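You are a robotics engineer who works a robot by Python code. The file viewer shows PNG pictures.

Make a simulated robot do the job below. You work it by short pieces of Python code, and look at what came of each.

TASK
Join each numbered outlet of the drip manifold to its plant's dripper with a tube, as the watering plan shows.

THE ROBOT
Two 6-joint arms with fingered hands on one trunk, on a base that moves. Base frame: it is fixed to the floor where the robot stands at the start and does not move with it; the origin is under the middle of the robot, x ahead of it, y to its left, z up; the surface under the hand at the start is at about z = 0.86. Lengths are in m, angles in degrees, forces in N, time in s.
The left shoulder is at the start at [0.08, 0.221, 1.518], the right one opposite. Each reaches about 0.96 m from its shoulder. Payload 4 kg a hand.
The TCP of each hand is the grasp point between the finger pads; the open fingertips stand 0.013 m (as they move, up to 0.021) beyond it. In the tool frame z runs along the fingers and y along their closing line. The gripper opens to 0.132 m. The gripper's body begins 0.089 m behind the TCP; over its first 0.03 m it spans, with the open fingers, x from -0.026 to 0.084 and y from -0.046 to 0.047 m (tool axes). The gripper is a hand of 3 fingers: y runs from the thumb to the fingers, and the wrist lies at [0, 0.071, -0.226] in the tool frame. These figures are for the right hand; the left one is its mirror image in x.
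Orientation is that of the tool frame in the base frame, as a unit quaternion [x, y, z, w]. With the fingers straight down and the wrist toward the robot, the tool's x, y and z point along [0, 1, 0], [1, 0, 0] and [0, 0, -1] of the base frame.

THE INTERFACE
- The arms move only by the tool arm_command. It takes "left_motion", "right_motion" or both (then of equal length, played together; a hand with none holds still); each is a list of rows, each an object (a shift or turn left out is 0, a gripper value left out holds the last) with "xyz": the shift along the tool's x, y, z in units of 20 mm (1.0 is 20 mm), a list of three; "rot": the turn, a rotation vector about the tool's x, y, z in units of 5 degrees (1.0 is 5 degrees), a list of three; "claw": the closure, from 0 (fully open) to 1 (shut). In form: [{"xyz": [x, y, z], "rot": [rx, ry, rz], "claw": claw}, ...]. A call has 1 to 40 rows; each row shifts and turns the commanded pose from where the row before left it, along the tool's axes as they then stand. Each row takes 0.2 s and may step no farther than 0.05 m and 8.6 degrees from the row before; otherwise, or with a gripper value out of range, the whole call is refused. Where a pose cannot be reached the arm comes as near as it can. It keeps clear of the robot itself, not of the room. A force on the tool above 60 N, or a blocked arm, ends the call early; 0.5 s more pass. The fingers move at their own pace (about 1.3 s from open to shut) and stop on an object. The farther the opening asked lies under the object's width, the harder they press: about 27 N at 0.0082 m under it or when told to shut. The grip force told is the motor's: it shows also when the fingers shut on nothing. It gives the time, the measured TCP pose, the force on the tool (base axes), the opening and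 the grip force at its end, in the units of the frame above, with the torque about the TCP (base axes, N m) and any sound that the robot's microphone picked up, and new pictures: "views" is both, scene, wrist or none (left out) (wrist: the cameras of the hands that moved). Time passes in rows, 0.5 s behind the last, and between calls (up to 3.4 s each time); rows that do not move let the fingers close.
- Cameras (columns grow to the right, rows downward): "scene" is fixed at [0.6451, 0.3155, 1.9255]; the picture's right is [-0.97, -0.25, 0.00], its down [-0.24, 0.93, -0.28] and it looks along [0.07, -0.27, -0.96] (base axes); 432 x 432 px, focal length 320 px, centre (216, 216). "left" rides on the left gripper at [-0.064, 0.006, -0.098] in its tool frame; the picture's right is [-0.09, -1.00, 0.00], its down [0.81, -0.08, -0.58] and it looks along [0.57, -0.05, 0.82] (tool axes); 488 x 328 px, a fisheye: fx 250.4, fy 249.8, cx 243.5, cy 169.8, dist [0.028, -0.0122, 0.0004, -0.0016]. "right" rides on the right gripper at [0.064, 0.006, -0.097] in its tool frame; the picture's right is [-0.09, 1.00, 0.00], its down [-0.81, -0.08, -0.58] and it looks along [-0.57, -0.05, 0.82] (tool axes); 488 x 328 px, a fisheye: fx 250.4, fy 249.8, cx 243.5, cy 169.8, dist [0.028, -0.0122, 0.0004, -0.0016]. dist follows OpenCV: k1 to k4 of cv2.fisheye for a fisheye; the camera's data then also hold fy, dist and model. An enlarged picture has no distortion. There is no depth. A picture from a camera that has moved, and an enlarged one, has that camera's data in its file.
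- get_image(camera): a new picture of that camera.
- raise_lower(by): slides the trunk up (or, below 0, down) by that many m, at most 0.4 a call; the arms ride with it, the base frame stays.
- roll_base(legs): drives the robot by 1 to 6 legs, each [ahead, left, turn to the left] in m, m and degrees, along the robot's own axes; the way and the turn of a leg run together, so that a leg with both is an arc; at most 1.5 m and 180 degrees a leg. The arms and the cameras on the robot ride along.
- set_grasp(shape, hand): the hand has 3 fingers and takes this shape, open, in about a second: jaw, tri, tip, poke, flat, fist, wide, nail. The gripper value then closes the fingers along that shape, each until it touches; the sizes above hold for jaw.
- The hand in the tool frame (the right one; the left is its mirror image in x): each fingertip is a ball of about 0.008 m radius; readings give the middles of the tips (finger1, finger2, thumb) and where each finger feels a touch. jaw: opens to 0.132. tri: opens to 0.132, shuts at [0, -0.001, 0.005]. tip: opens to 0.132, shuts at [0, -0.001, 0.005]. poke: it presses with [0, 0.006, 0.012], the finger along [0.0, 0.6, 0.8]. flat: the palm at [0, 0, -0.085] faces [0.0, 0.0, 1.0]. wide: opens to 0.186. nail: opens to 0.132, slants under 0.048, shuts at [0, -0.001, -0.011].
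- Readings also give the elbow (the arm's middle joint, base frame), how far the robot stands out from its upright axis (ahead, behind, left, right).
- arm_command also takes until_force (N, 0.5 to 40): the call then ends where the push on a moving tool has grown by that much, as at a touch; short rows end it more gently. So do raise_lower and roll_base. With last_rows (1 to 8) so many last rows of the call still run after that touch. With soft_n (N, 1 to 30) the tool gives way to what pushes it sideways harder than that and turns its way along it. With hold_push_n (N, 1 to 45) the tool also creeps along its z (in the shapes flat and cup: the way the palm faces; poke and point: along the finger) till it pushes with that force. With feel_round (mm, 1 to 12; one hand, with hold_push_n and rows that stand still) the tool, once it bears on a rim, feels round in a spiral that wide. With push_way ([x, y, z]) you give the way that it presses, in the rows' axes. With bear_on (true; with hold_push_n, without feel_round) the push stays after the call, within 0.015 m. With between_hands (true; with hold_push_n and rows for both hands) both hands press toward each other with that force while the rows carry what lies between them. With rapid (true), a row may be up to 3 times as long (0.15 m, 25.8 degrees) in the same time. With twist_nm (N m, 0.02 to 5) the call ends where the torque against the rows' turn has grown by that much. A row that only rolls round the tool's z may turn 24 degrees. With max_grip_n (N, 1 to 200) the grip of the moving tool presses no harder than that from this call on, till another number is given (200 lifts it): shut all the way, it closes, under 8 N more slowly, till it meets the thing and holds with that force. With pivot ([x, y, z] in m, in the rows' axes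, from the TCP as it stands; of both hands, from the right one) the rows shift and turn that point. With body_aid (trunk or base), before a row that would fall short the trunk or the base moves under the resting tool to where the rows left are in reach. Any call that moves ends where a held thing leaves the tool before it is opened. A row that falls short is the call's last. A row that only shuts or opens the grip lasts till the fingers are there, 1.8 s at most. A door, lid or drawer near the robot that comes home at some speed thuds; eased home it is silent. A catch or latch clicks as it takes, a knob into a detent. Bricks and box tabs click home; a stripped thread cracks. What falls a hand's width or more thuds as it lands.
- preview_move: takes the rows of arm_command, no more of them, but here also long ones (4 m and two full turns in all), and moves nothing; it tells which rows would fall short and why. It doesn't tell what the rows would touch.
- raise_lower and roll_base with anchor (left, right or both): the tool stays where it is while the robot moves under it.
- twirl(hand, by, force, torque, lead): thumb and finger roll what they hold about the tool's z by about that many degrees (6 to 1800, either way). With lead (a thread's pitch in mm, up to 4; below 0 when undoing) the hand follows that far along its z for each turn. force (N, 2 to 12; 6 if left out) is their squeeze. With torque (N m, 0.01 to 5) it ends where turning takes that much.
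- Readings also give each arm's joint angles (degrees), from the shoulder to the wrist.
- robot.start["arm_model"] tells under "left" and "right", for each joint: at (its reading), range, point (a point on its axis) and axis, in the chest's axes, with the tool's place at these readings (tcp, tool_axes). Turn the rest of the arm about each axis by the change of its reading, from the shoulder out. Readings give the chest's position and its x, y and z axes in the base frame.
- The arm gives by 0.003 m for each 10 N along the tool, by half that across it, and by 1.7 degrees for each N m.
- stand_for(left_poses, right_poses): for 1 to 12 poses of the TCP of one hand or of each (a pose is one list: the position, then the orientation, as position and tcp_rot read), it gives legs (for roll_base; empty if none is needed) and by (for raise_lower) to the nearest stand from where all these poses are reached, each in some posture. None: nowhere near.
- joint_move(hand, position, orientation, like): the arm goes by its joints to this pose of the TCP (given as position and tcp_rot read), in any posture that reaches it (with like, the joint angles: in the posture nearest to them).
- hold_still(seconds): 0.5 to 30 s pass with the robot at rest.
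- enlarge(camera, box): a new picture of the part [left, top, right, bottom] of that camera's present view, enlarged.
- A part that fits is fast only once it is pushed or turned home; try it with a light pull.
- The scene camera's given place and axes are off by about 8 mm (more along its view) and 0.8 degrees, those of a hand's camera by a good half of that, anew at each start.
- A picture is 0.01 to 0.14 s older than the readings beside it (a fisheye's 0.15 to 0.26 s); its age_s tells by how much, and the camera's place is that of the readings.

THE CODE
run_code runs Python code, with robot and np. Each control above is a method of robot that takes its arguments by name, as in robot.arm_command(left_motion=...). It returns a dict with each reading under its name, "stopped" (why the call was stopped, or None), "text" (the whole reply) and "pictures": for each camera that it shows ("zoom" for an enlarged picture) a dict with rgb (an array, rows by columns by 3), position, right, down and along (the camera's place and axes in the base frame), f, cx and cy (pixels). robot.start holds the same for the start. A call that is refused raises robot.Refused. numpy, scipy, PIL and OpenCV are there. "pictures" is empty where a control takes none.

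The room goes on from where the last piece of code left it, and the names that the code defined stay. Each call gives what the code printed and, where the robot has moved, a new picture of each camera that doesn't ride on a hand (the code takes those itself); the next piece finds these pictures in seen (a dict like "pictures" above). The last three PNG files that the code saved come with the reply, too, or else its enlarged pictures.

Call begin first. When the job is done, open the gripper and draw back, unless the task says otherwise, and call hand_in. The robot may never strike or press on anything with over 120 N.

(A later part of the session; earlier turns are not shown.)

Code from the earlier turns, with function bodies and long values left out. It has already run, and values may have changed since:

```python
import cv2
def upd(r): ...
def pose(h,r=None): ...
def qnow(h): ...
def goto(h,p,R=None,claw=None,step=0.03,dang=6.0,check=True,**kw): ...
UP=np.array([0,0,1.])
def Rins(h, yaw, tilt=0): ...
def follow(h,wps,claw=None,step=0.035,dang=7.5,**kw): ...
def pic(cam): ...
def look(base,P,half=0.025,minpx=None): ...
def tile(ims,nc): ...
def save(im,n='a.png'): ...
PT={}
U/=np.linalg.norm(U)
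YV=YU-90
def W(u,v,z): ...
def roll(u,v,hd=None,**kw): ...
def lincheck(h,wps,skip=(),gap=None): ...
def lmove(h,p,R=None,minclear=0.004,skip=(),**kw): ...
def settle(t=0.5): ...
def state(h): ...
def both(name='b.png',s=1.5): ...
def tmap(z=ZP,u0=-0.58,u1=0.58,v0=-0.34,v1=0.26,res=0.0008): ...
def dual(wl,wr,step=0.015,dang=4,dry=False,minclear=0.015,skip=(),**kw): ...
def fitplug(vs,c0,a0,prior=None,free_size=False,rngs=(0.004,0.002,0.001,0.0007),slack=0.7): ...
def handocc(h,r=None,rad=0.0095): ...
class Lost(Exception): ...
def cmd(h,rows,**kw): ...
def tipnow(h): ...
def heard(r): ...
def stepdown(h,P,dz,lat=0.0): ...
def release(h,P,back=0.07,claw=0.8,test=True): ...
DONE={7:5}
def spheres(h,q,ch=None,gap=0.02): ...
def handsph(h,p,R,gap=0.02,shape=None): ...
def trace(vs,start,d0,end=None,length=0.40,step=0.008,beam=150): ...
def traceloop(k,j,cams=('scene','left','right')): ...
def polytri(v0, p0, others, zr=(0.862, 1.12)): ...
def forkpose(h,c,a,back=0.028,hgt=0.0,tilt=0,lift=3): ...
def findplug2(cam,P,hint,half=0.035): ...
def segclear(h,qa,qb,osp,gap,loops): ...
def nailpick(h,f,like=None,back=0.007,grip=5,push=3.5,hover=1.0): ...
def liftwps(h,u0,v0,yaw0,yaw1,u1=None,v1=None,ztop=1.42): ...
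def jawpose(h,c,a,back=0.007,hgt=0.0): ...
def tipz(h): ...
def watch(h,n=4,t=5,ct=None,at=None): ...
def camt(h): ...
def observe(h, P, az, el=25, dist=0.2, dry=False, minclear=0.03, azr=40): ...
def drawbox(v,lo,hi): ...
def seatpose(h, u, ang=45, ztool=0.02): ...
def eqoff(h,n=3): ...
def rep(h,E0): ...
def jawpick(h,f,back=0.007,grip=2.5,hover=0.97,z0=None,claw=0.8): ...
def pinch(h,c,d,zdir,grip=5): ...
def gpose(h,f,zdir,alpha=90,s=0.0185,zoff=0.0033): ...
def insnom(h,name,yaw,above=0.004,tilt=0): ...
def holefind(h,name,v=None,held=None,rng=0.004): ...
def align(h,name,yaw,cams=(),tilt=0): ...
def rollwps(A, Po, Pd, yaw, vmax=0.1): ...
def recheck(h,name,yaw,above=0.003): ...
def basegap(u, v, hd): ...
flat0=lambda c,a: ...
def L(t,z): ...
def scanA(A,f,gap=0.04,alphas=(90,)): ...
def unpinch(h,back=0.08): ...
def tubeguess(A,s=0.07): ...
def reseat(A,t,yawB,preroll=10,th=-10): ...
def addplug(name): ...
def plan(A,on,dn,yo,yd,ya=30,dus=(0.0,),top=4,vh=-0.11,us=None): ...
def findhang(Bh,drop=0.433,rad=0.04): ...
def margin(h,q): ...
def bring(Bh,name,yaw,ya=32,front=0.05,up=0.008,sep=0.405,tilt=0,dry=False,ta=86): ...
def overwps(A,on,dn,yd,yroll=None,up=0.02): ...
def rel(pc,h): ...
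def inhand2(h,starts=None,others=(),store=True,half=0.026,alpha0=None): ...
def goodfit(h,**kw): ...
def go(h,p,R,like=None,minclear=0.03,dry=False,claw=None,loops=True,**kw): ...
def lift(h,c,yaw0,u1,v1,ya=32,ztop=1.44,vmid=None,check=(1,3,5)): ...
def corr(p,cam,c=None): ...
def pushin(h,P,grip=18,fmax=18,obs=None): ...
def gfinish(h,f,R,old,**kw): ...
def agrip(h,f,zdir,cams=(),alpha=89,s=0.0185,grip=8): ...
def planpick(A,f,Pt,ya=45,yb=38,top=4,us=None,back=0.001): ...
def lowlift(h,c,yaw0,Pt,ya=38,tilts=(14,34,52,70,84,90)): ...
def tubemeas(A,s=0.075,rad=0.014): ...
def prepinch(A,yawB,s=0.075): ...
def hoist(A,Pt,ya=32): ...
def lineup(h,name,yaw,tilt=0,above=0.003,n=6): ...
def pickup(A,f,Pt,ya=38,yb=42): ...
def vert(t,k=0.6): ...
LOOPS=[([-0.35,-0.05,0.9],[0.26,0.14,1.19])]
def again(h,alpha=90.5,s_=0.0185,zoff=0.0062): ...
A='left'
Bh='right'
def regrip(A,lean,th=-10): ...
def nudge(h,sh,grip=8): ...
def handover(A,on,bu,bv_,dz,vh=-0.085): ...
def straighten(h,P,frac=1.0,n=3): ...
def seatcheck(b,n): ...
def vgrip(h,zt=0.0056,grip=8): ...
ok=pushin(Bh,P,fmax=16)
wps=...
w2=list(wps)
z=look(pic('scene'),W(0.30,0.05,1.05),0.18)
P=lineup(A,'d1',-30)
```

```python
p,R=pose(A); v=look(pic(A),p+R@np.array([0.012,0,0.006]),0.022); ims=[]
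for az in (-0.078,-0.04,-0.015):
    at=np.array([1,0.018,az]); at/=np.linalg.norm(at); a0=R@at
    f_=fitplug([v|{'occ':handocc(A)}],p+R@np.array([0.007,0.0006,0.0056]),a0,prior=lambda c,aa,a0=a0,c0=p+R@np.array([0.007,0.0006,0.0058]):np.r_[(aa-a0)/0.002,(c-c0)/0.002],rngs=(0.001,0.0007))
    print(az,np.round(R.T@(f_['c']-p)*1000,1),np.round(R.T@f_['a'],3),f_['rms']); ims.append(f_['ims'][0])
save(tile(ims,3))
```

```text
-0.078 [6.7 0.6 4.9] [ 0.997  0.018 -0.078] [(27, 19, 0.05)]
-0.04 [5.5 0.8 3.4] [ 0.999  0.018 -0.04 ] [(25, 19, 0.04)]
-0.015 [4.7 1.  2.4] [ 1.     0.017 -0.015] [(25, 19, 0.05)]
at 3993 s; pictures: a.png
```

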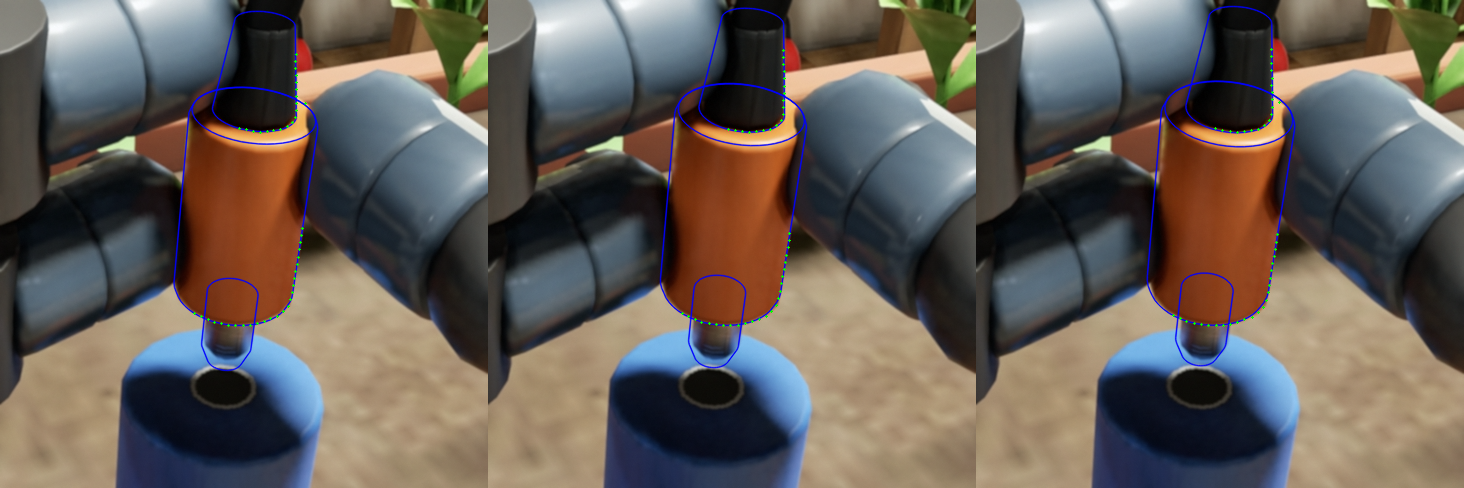

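```python
settle(0.6); print(np.round((tipnow(A)-P)*1000,1))
ok=pushin(A,P,fmax=15.5,obs='right'); print(eqoff(A))
```

```text
[-0.1  0.4  3.8]
heard: snap
0.8:-0.1 -0.2:0.2 -2.4:-0.0 -3.6:0.8 -4.0:1.1 -3.9:3.2 -5.7:5.1 -6.8:5.7 -7.0:6.9 -7.3:9.0 -7.8:9.9 -8.3:10.8 -12.0:9.1 [-0.8 -0.4  9.1]
SNAP
(np.float64(0.5749999999999997), array([0.0667, 0.4333, 0.9   ]))
at 4016 s; pictures: scene, b.png
```

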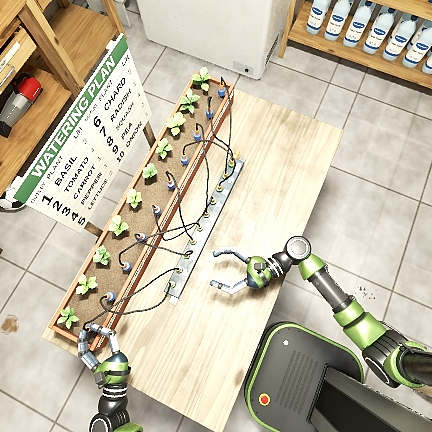

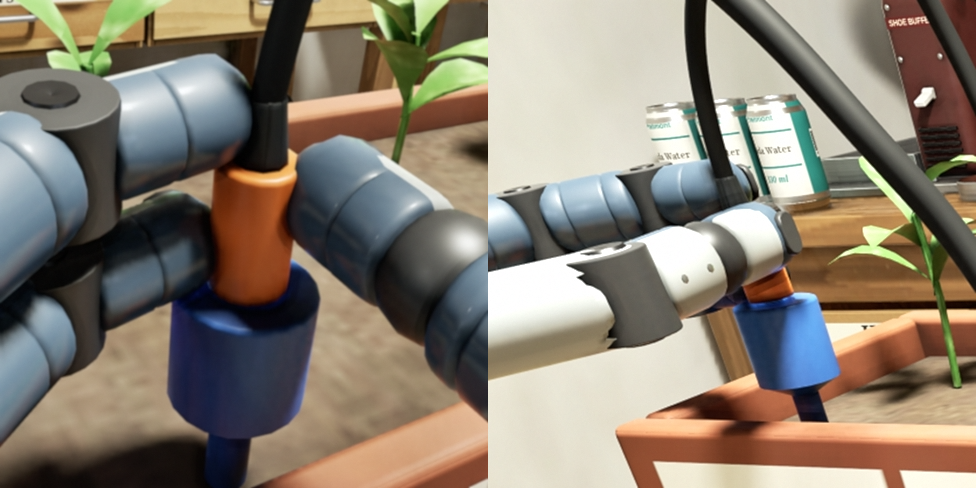

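```python
release(A,P,back=0.07,claw=0.8); DONE[2]=1; addplug('d1')
p,R=pose(A); goto(A,p-R[:,2]*0.05+U*0.02+UP*0.01,R,step=0.012,until_force=4); lmove(A,W(0.53,-0.09,1.06),Rins('left',YV-25,0),step=0.02,claw=0.0,max_grip_n=200)
LOOPS[:]=[([-0.44,-0.05,0.9],[0.44,0.16,1.19])]
cmd('right',[{'claw':0.0}],max_grip_n=200)
roll(0.37,-0.78); settle(1)
save(tmap(),'map.png'); both('a.png'); print(DONE)
```

```text
[  1.2  -2.  -11.9] [-1.11 -0.44  7.48] 18.1
   [  0.8  -1.7 -11.8] [ 0.04 -1.01  3.64] 18.1
   [  0.8  -1.7 -11.7] [ 0.08 -0.75  1.83] 18.3
   [  1.1  -0.6 -11.4] [ 1.51 -0.4  -4.27] 17.8
pull -4.27 moved 0.6
left uvz [0.4625 0.0629 1.0049] gap 0.0285 grip 0.1 F [0.2, -0.8, 0.6] touch None tips [[-0.0115, 0.0213, 0.0052], [0.0118, 0.021, 0.0055], [-0.0006, -0.0224, 0.0037]]
base [  0.369  -0.775  -0.086 -10.4  ]
{7: 5, 4: 6, 8: 7, 5: 3, 6: 8, 10: 9, 9: 10, 3: 4, 1: 2, 2: 1}
at 4036 s; pictures: scene, map.png, a.png
```

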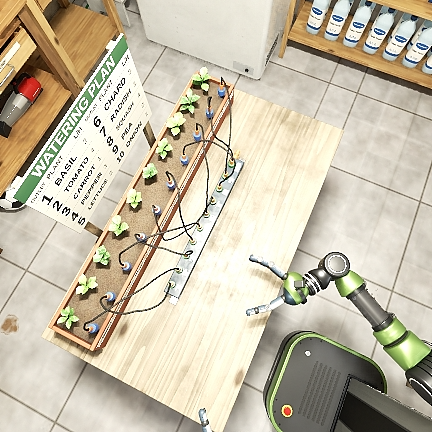

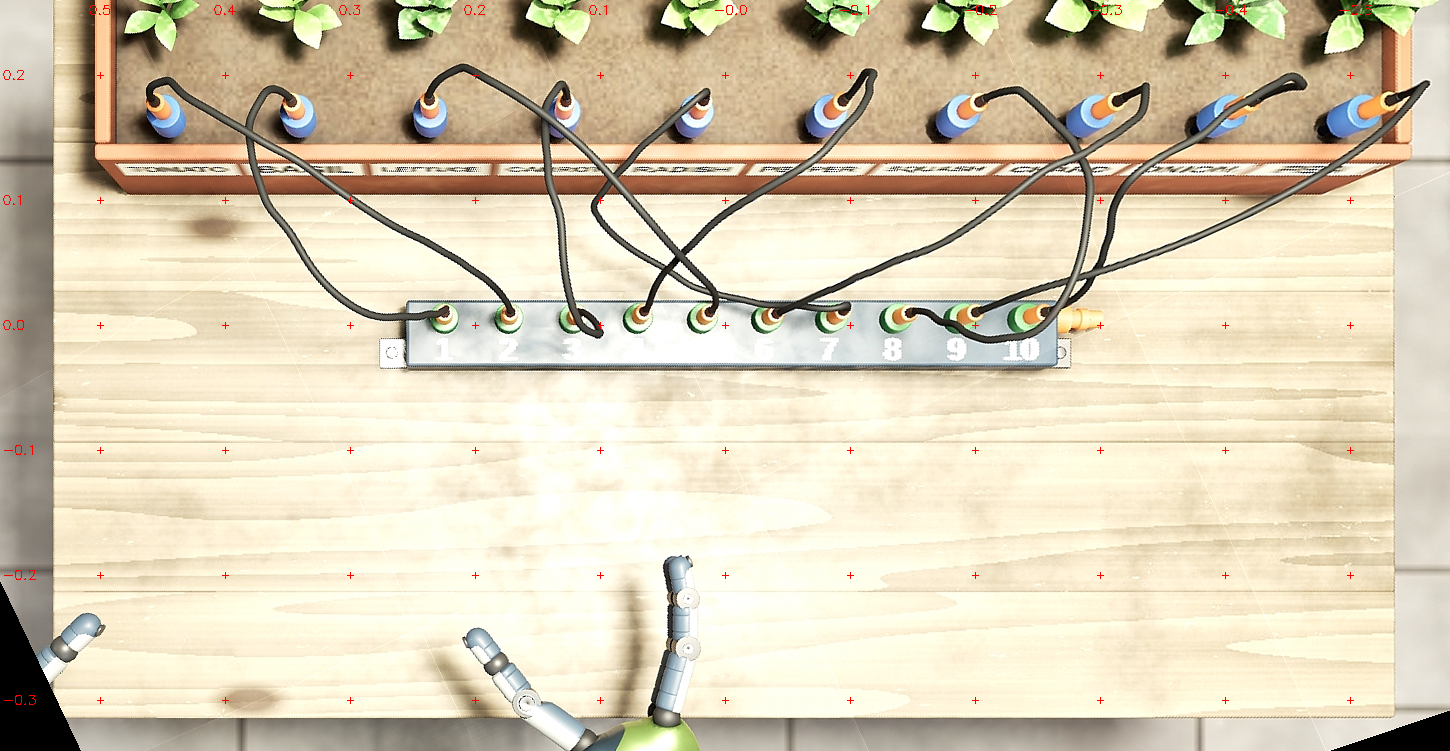

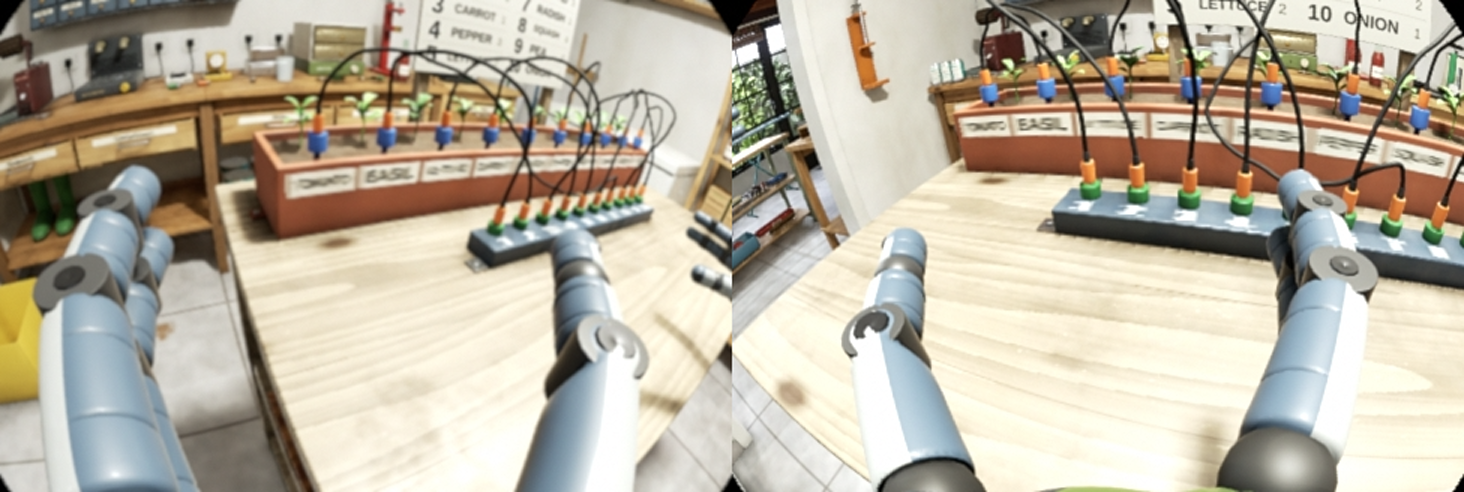

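```python
roll(0.0,-0.77)
dual([(W(0.2,-0.16,1.02),Rins('left',YV-5,0))],[(W(-0.2,-0.16,1.02),Rins('right',YV+5,0))],step=0.02); settle(1)
bl,br=pic('left'),pic('right'); ims={}
for n in ['o%d'%k for k in range(1,11)]+['d%d'%k for k in range(1,11)]:
    b=bl if int(n[1:])<=5 else br
    v=look(b,PT[n]+UP*0.008,0.025,minpx=16); im=cv2.resize(v['rgb'].astype(np.uint8),(290,290)); cv2.putText(im,n,(5,25),0,0.9,(255,0,0),2); ims[n]=im
save(tile([ims['o%d'%k] for k in range(1,11)],5),'a.png'); save(tile([ims['d%d'%k] for k in range(1,11)],5),'b.png'); both('c.png')
```

```text
base [  0.003  -0.77   -0.085 -10.3  ]
clear (0.0864, 'palm', 'table', 'right') hands (0.232, 'thumb', 'thumb') margin 24 rows 6 [ 13.  -9.  99.  90. -57.   0.] [ 12.  -9.  99.  90. -57.   0.]
at 4042 s; pictures: scene, a.png, b.png, c.png
```

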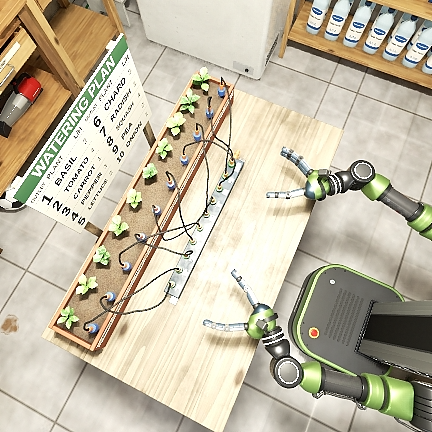

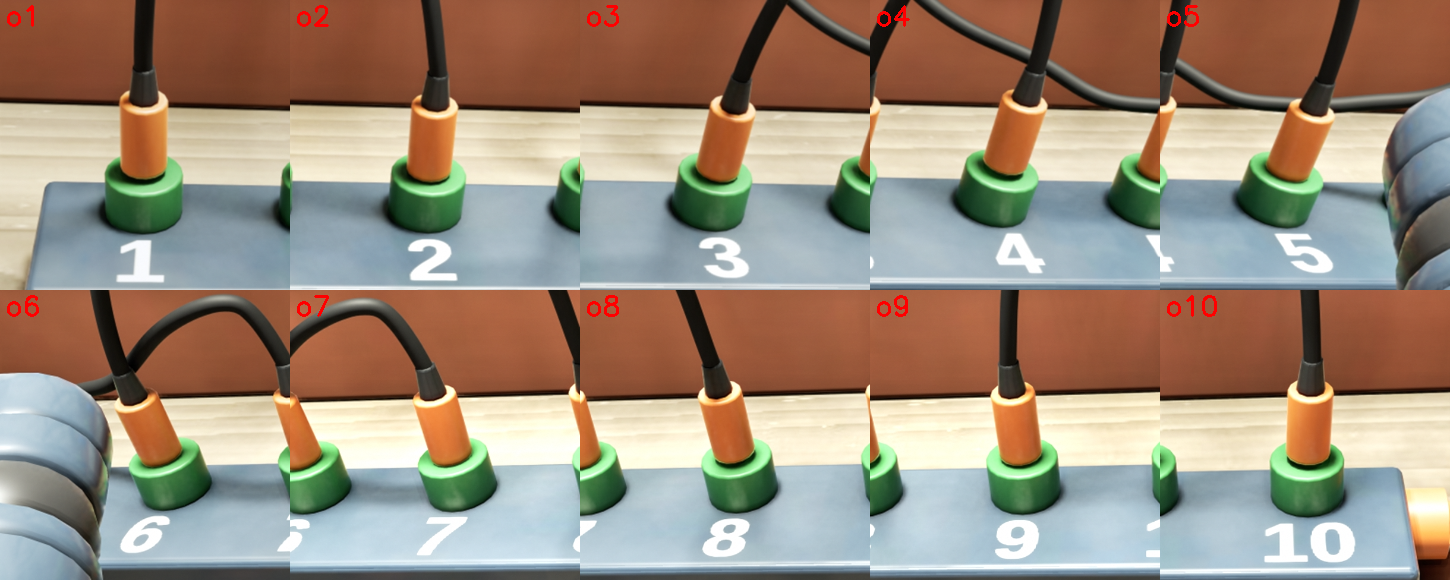

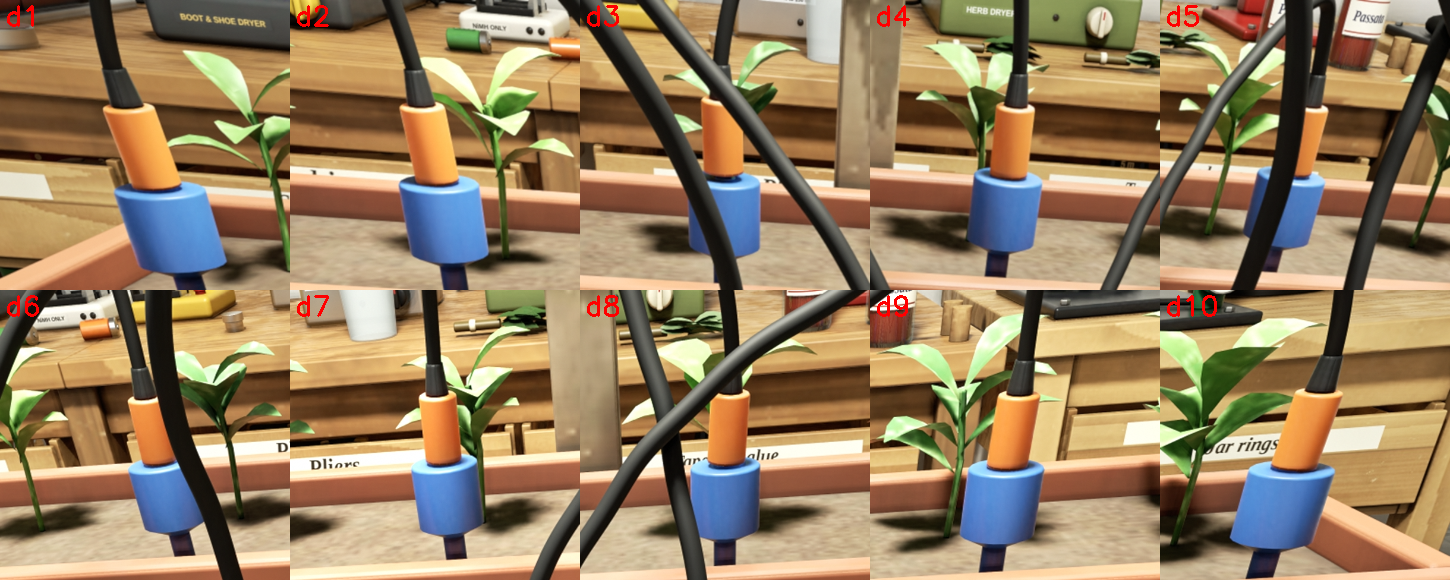

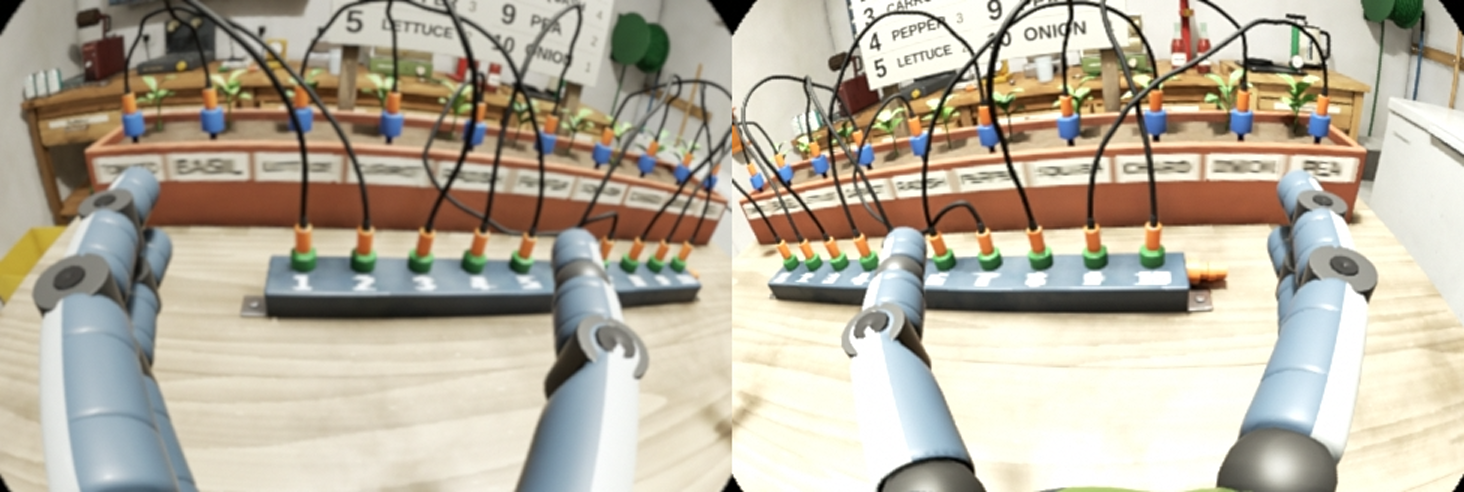

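```python
dual([(W(0.2,-0.19,1.17),Rins('left',YV-12,0))],[(W(-0.2,-0.19,1.17),Rins('right',YV+12,0))],step=0.025)
roll(0.0,-0.84); upd(robot.hold_still(seconds=5)); state('left'); state('right')
z=robot.enlarge(camera='scene',box=[5,25,165,245])['pictures']['zoom']['rgb']
bl,br=pic('left'),pic('right')
l1=look(bl,W(0.28,0.1,0.93),0.2)['rgb']; l2=look(br,W(0.0,0.1,0.93),0.2)['rgb']; l3=look(br,W(-0.28,0.1,0.93),0.2)['rgb']
save(cv2.resize(np.rot90(z,-1).copy(),None,fx=1.6,fy=1.6),'a.png'); save(tile([l1,l2,l3],3),'b.png'); save(tmap(),'map.png')
```

```text
clear (0.1324, 'wrist', 'table', 'right') hands (0.235, 'thumb', 'thumb') margin 22 rows 7 [ 18.  -8. 123.  81. -72.  27.] [ 18.  -8. 123.  81. -72.  27.]
base [-0.001 -0.848 -0.086 -9.9  ]
left uvz [ 0.1979 -0.2591  1.1693] gap 0.1317 grip 0.1 F [0.0, -0.12, 0.1] touch None tips [[-0.0116, 0.075, 0.0048], [0.0121, 0.0744, 0.0044], [-0.0003, -0.0756, 0.0046]]
right uvz [-0.1994 -0.2607  1.1689] gap 0.1317 grip 0.0 F [-0.07, 0.01, -0.02] touch None tips [[0.012, 0.0737, 0.0056], [-0.0123, 0.0737, 0.0054], [0.0, -0.0753, 0.0046]]
at 4051 s; pictures: scene, a.png, b.png, map.png
```

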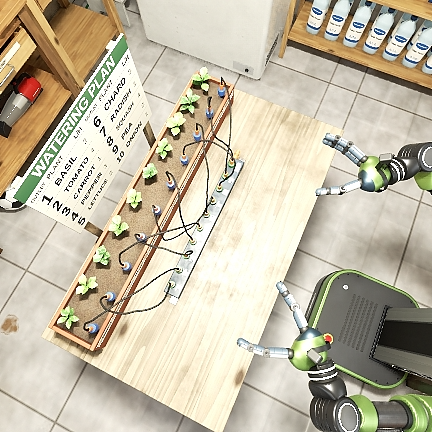

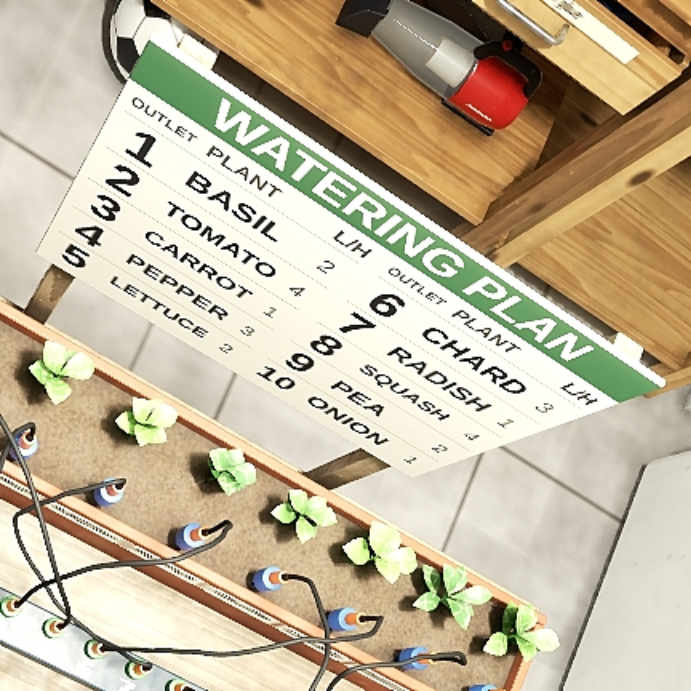

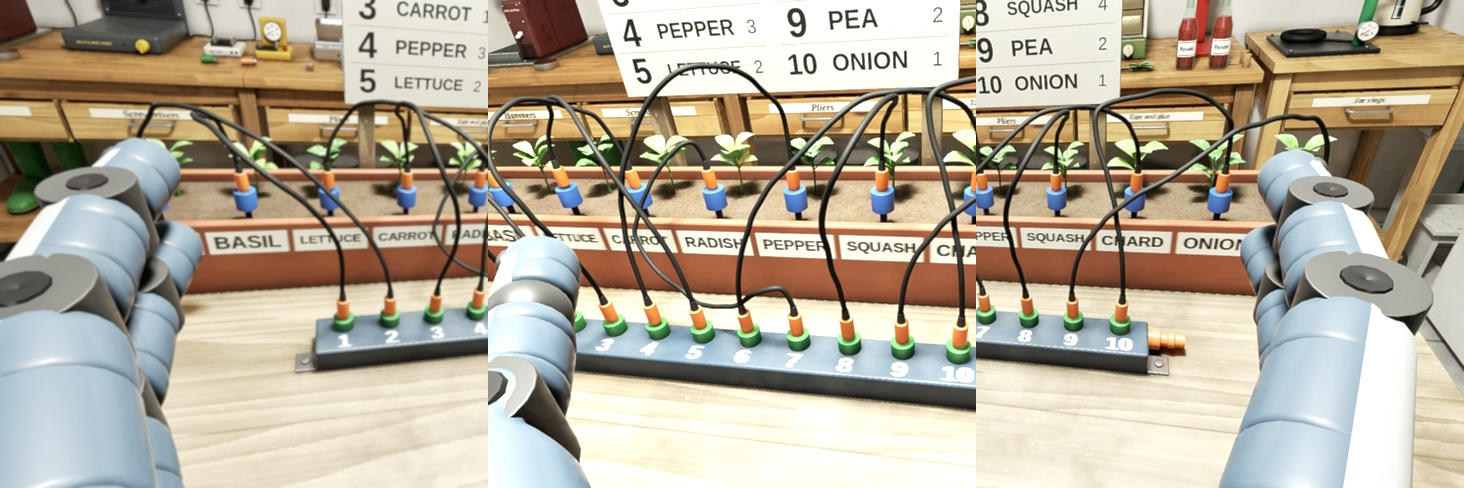

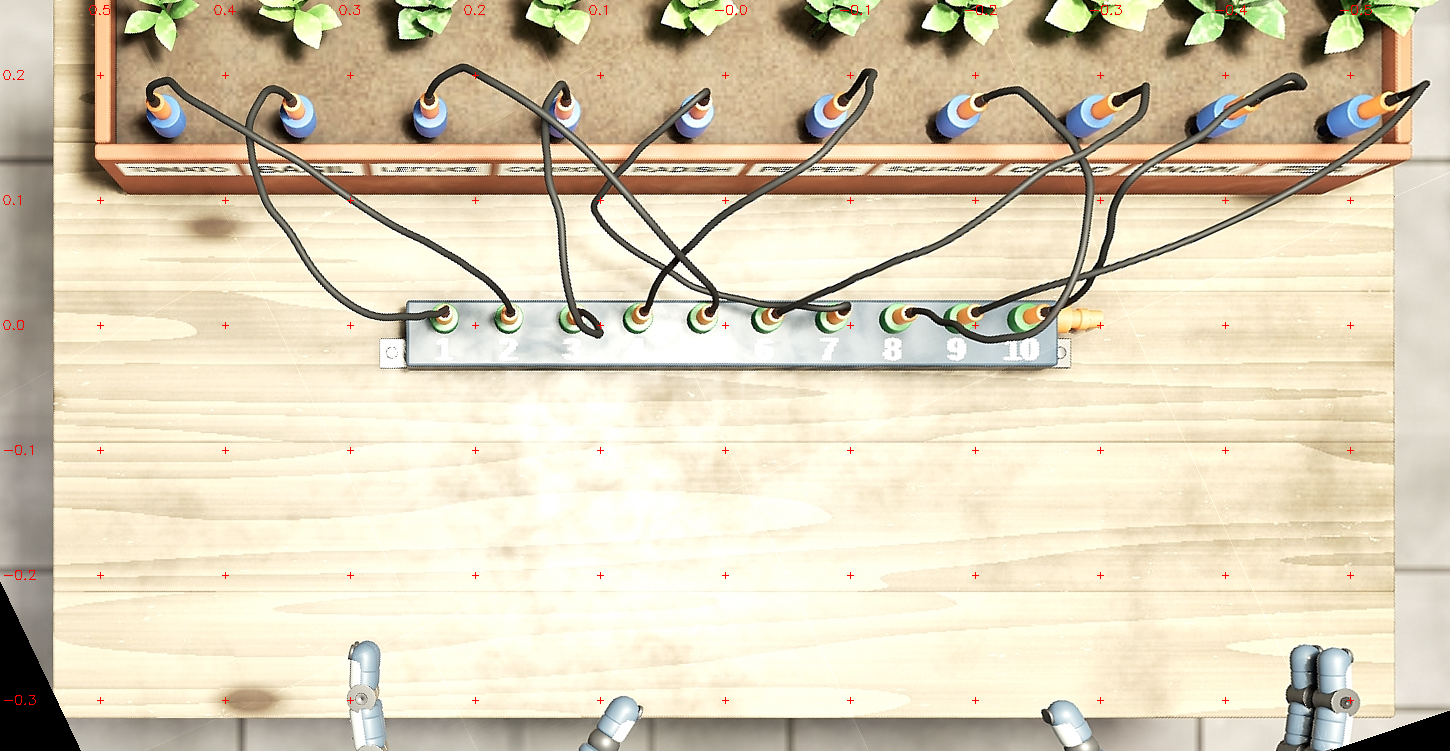

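Request:
hand_in()

```text
Handed in.
```

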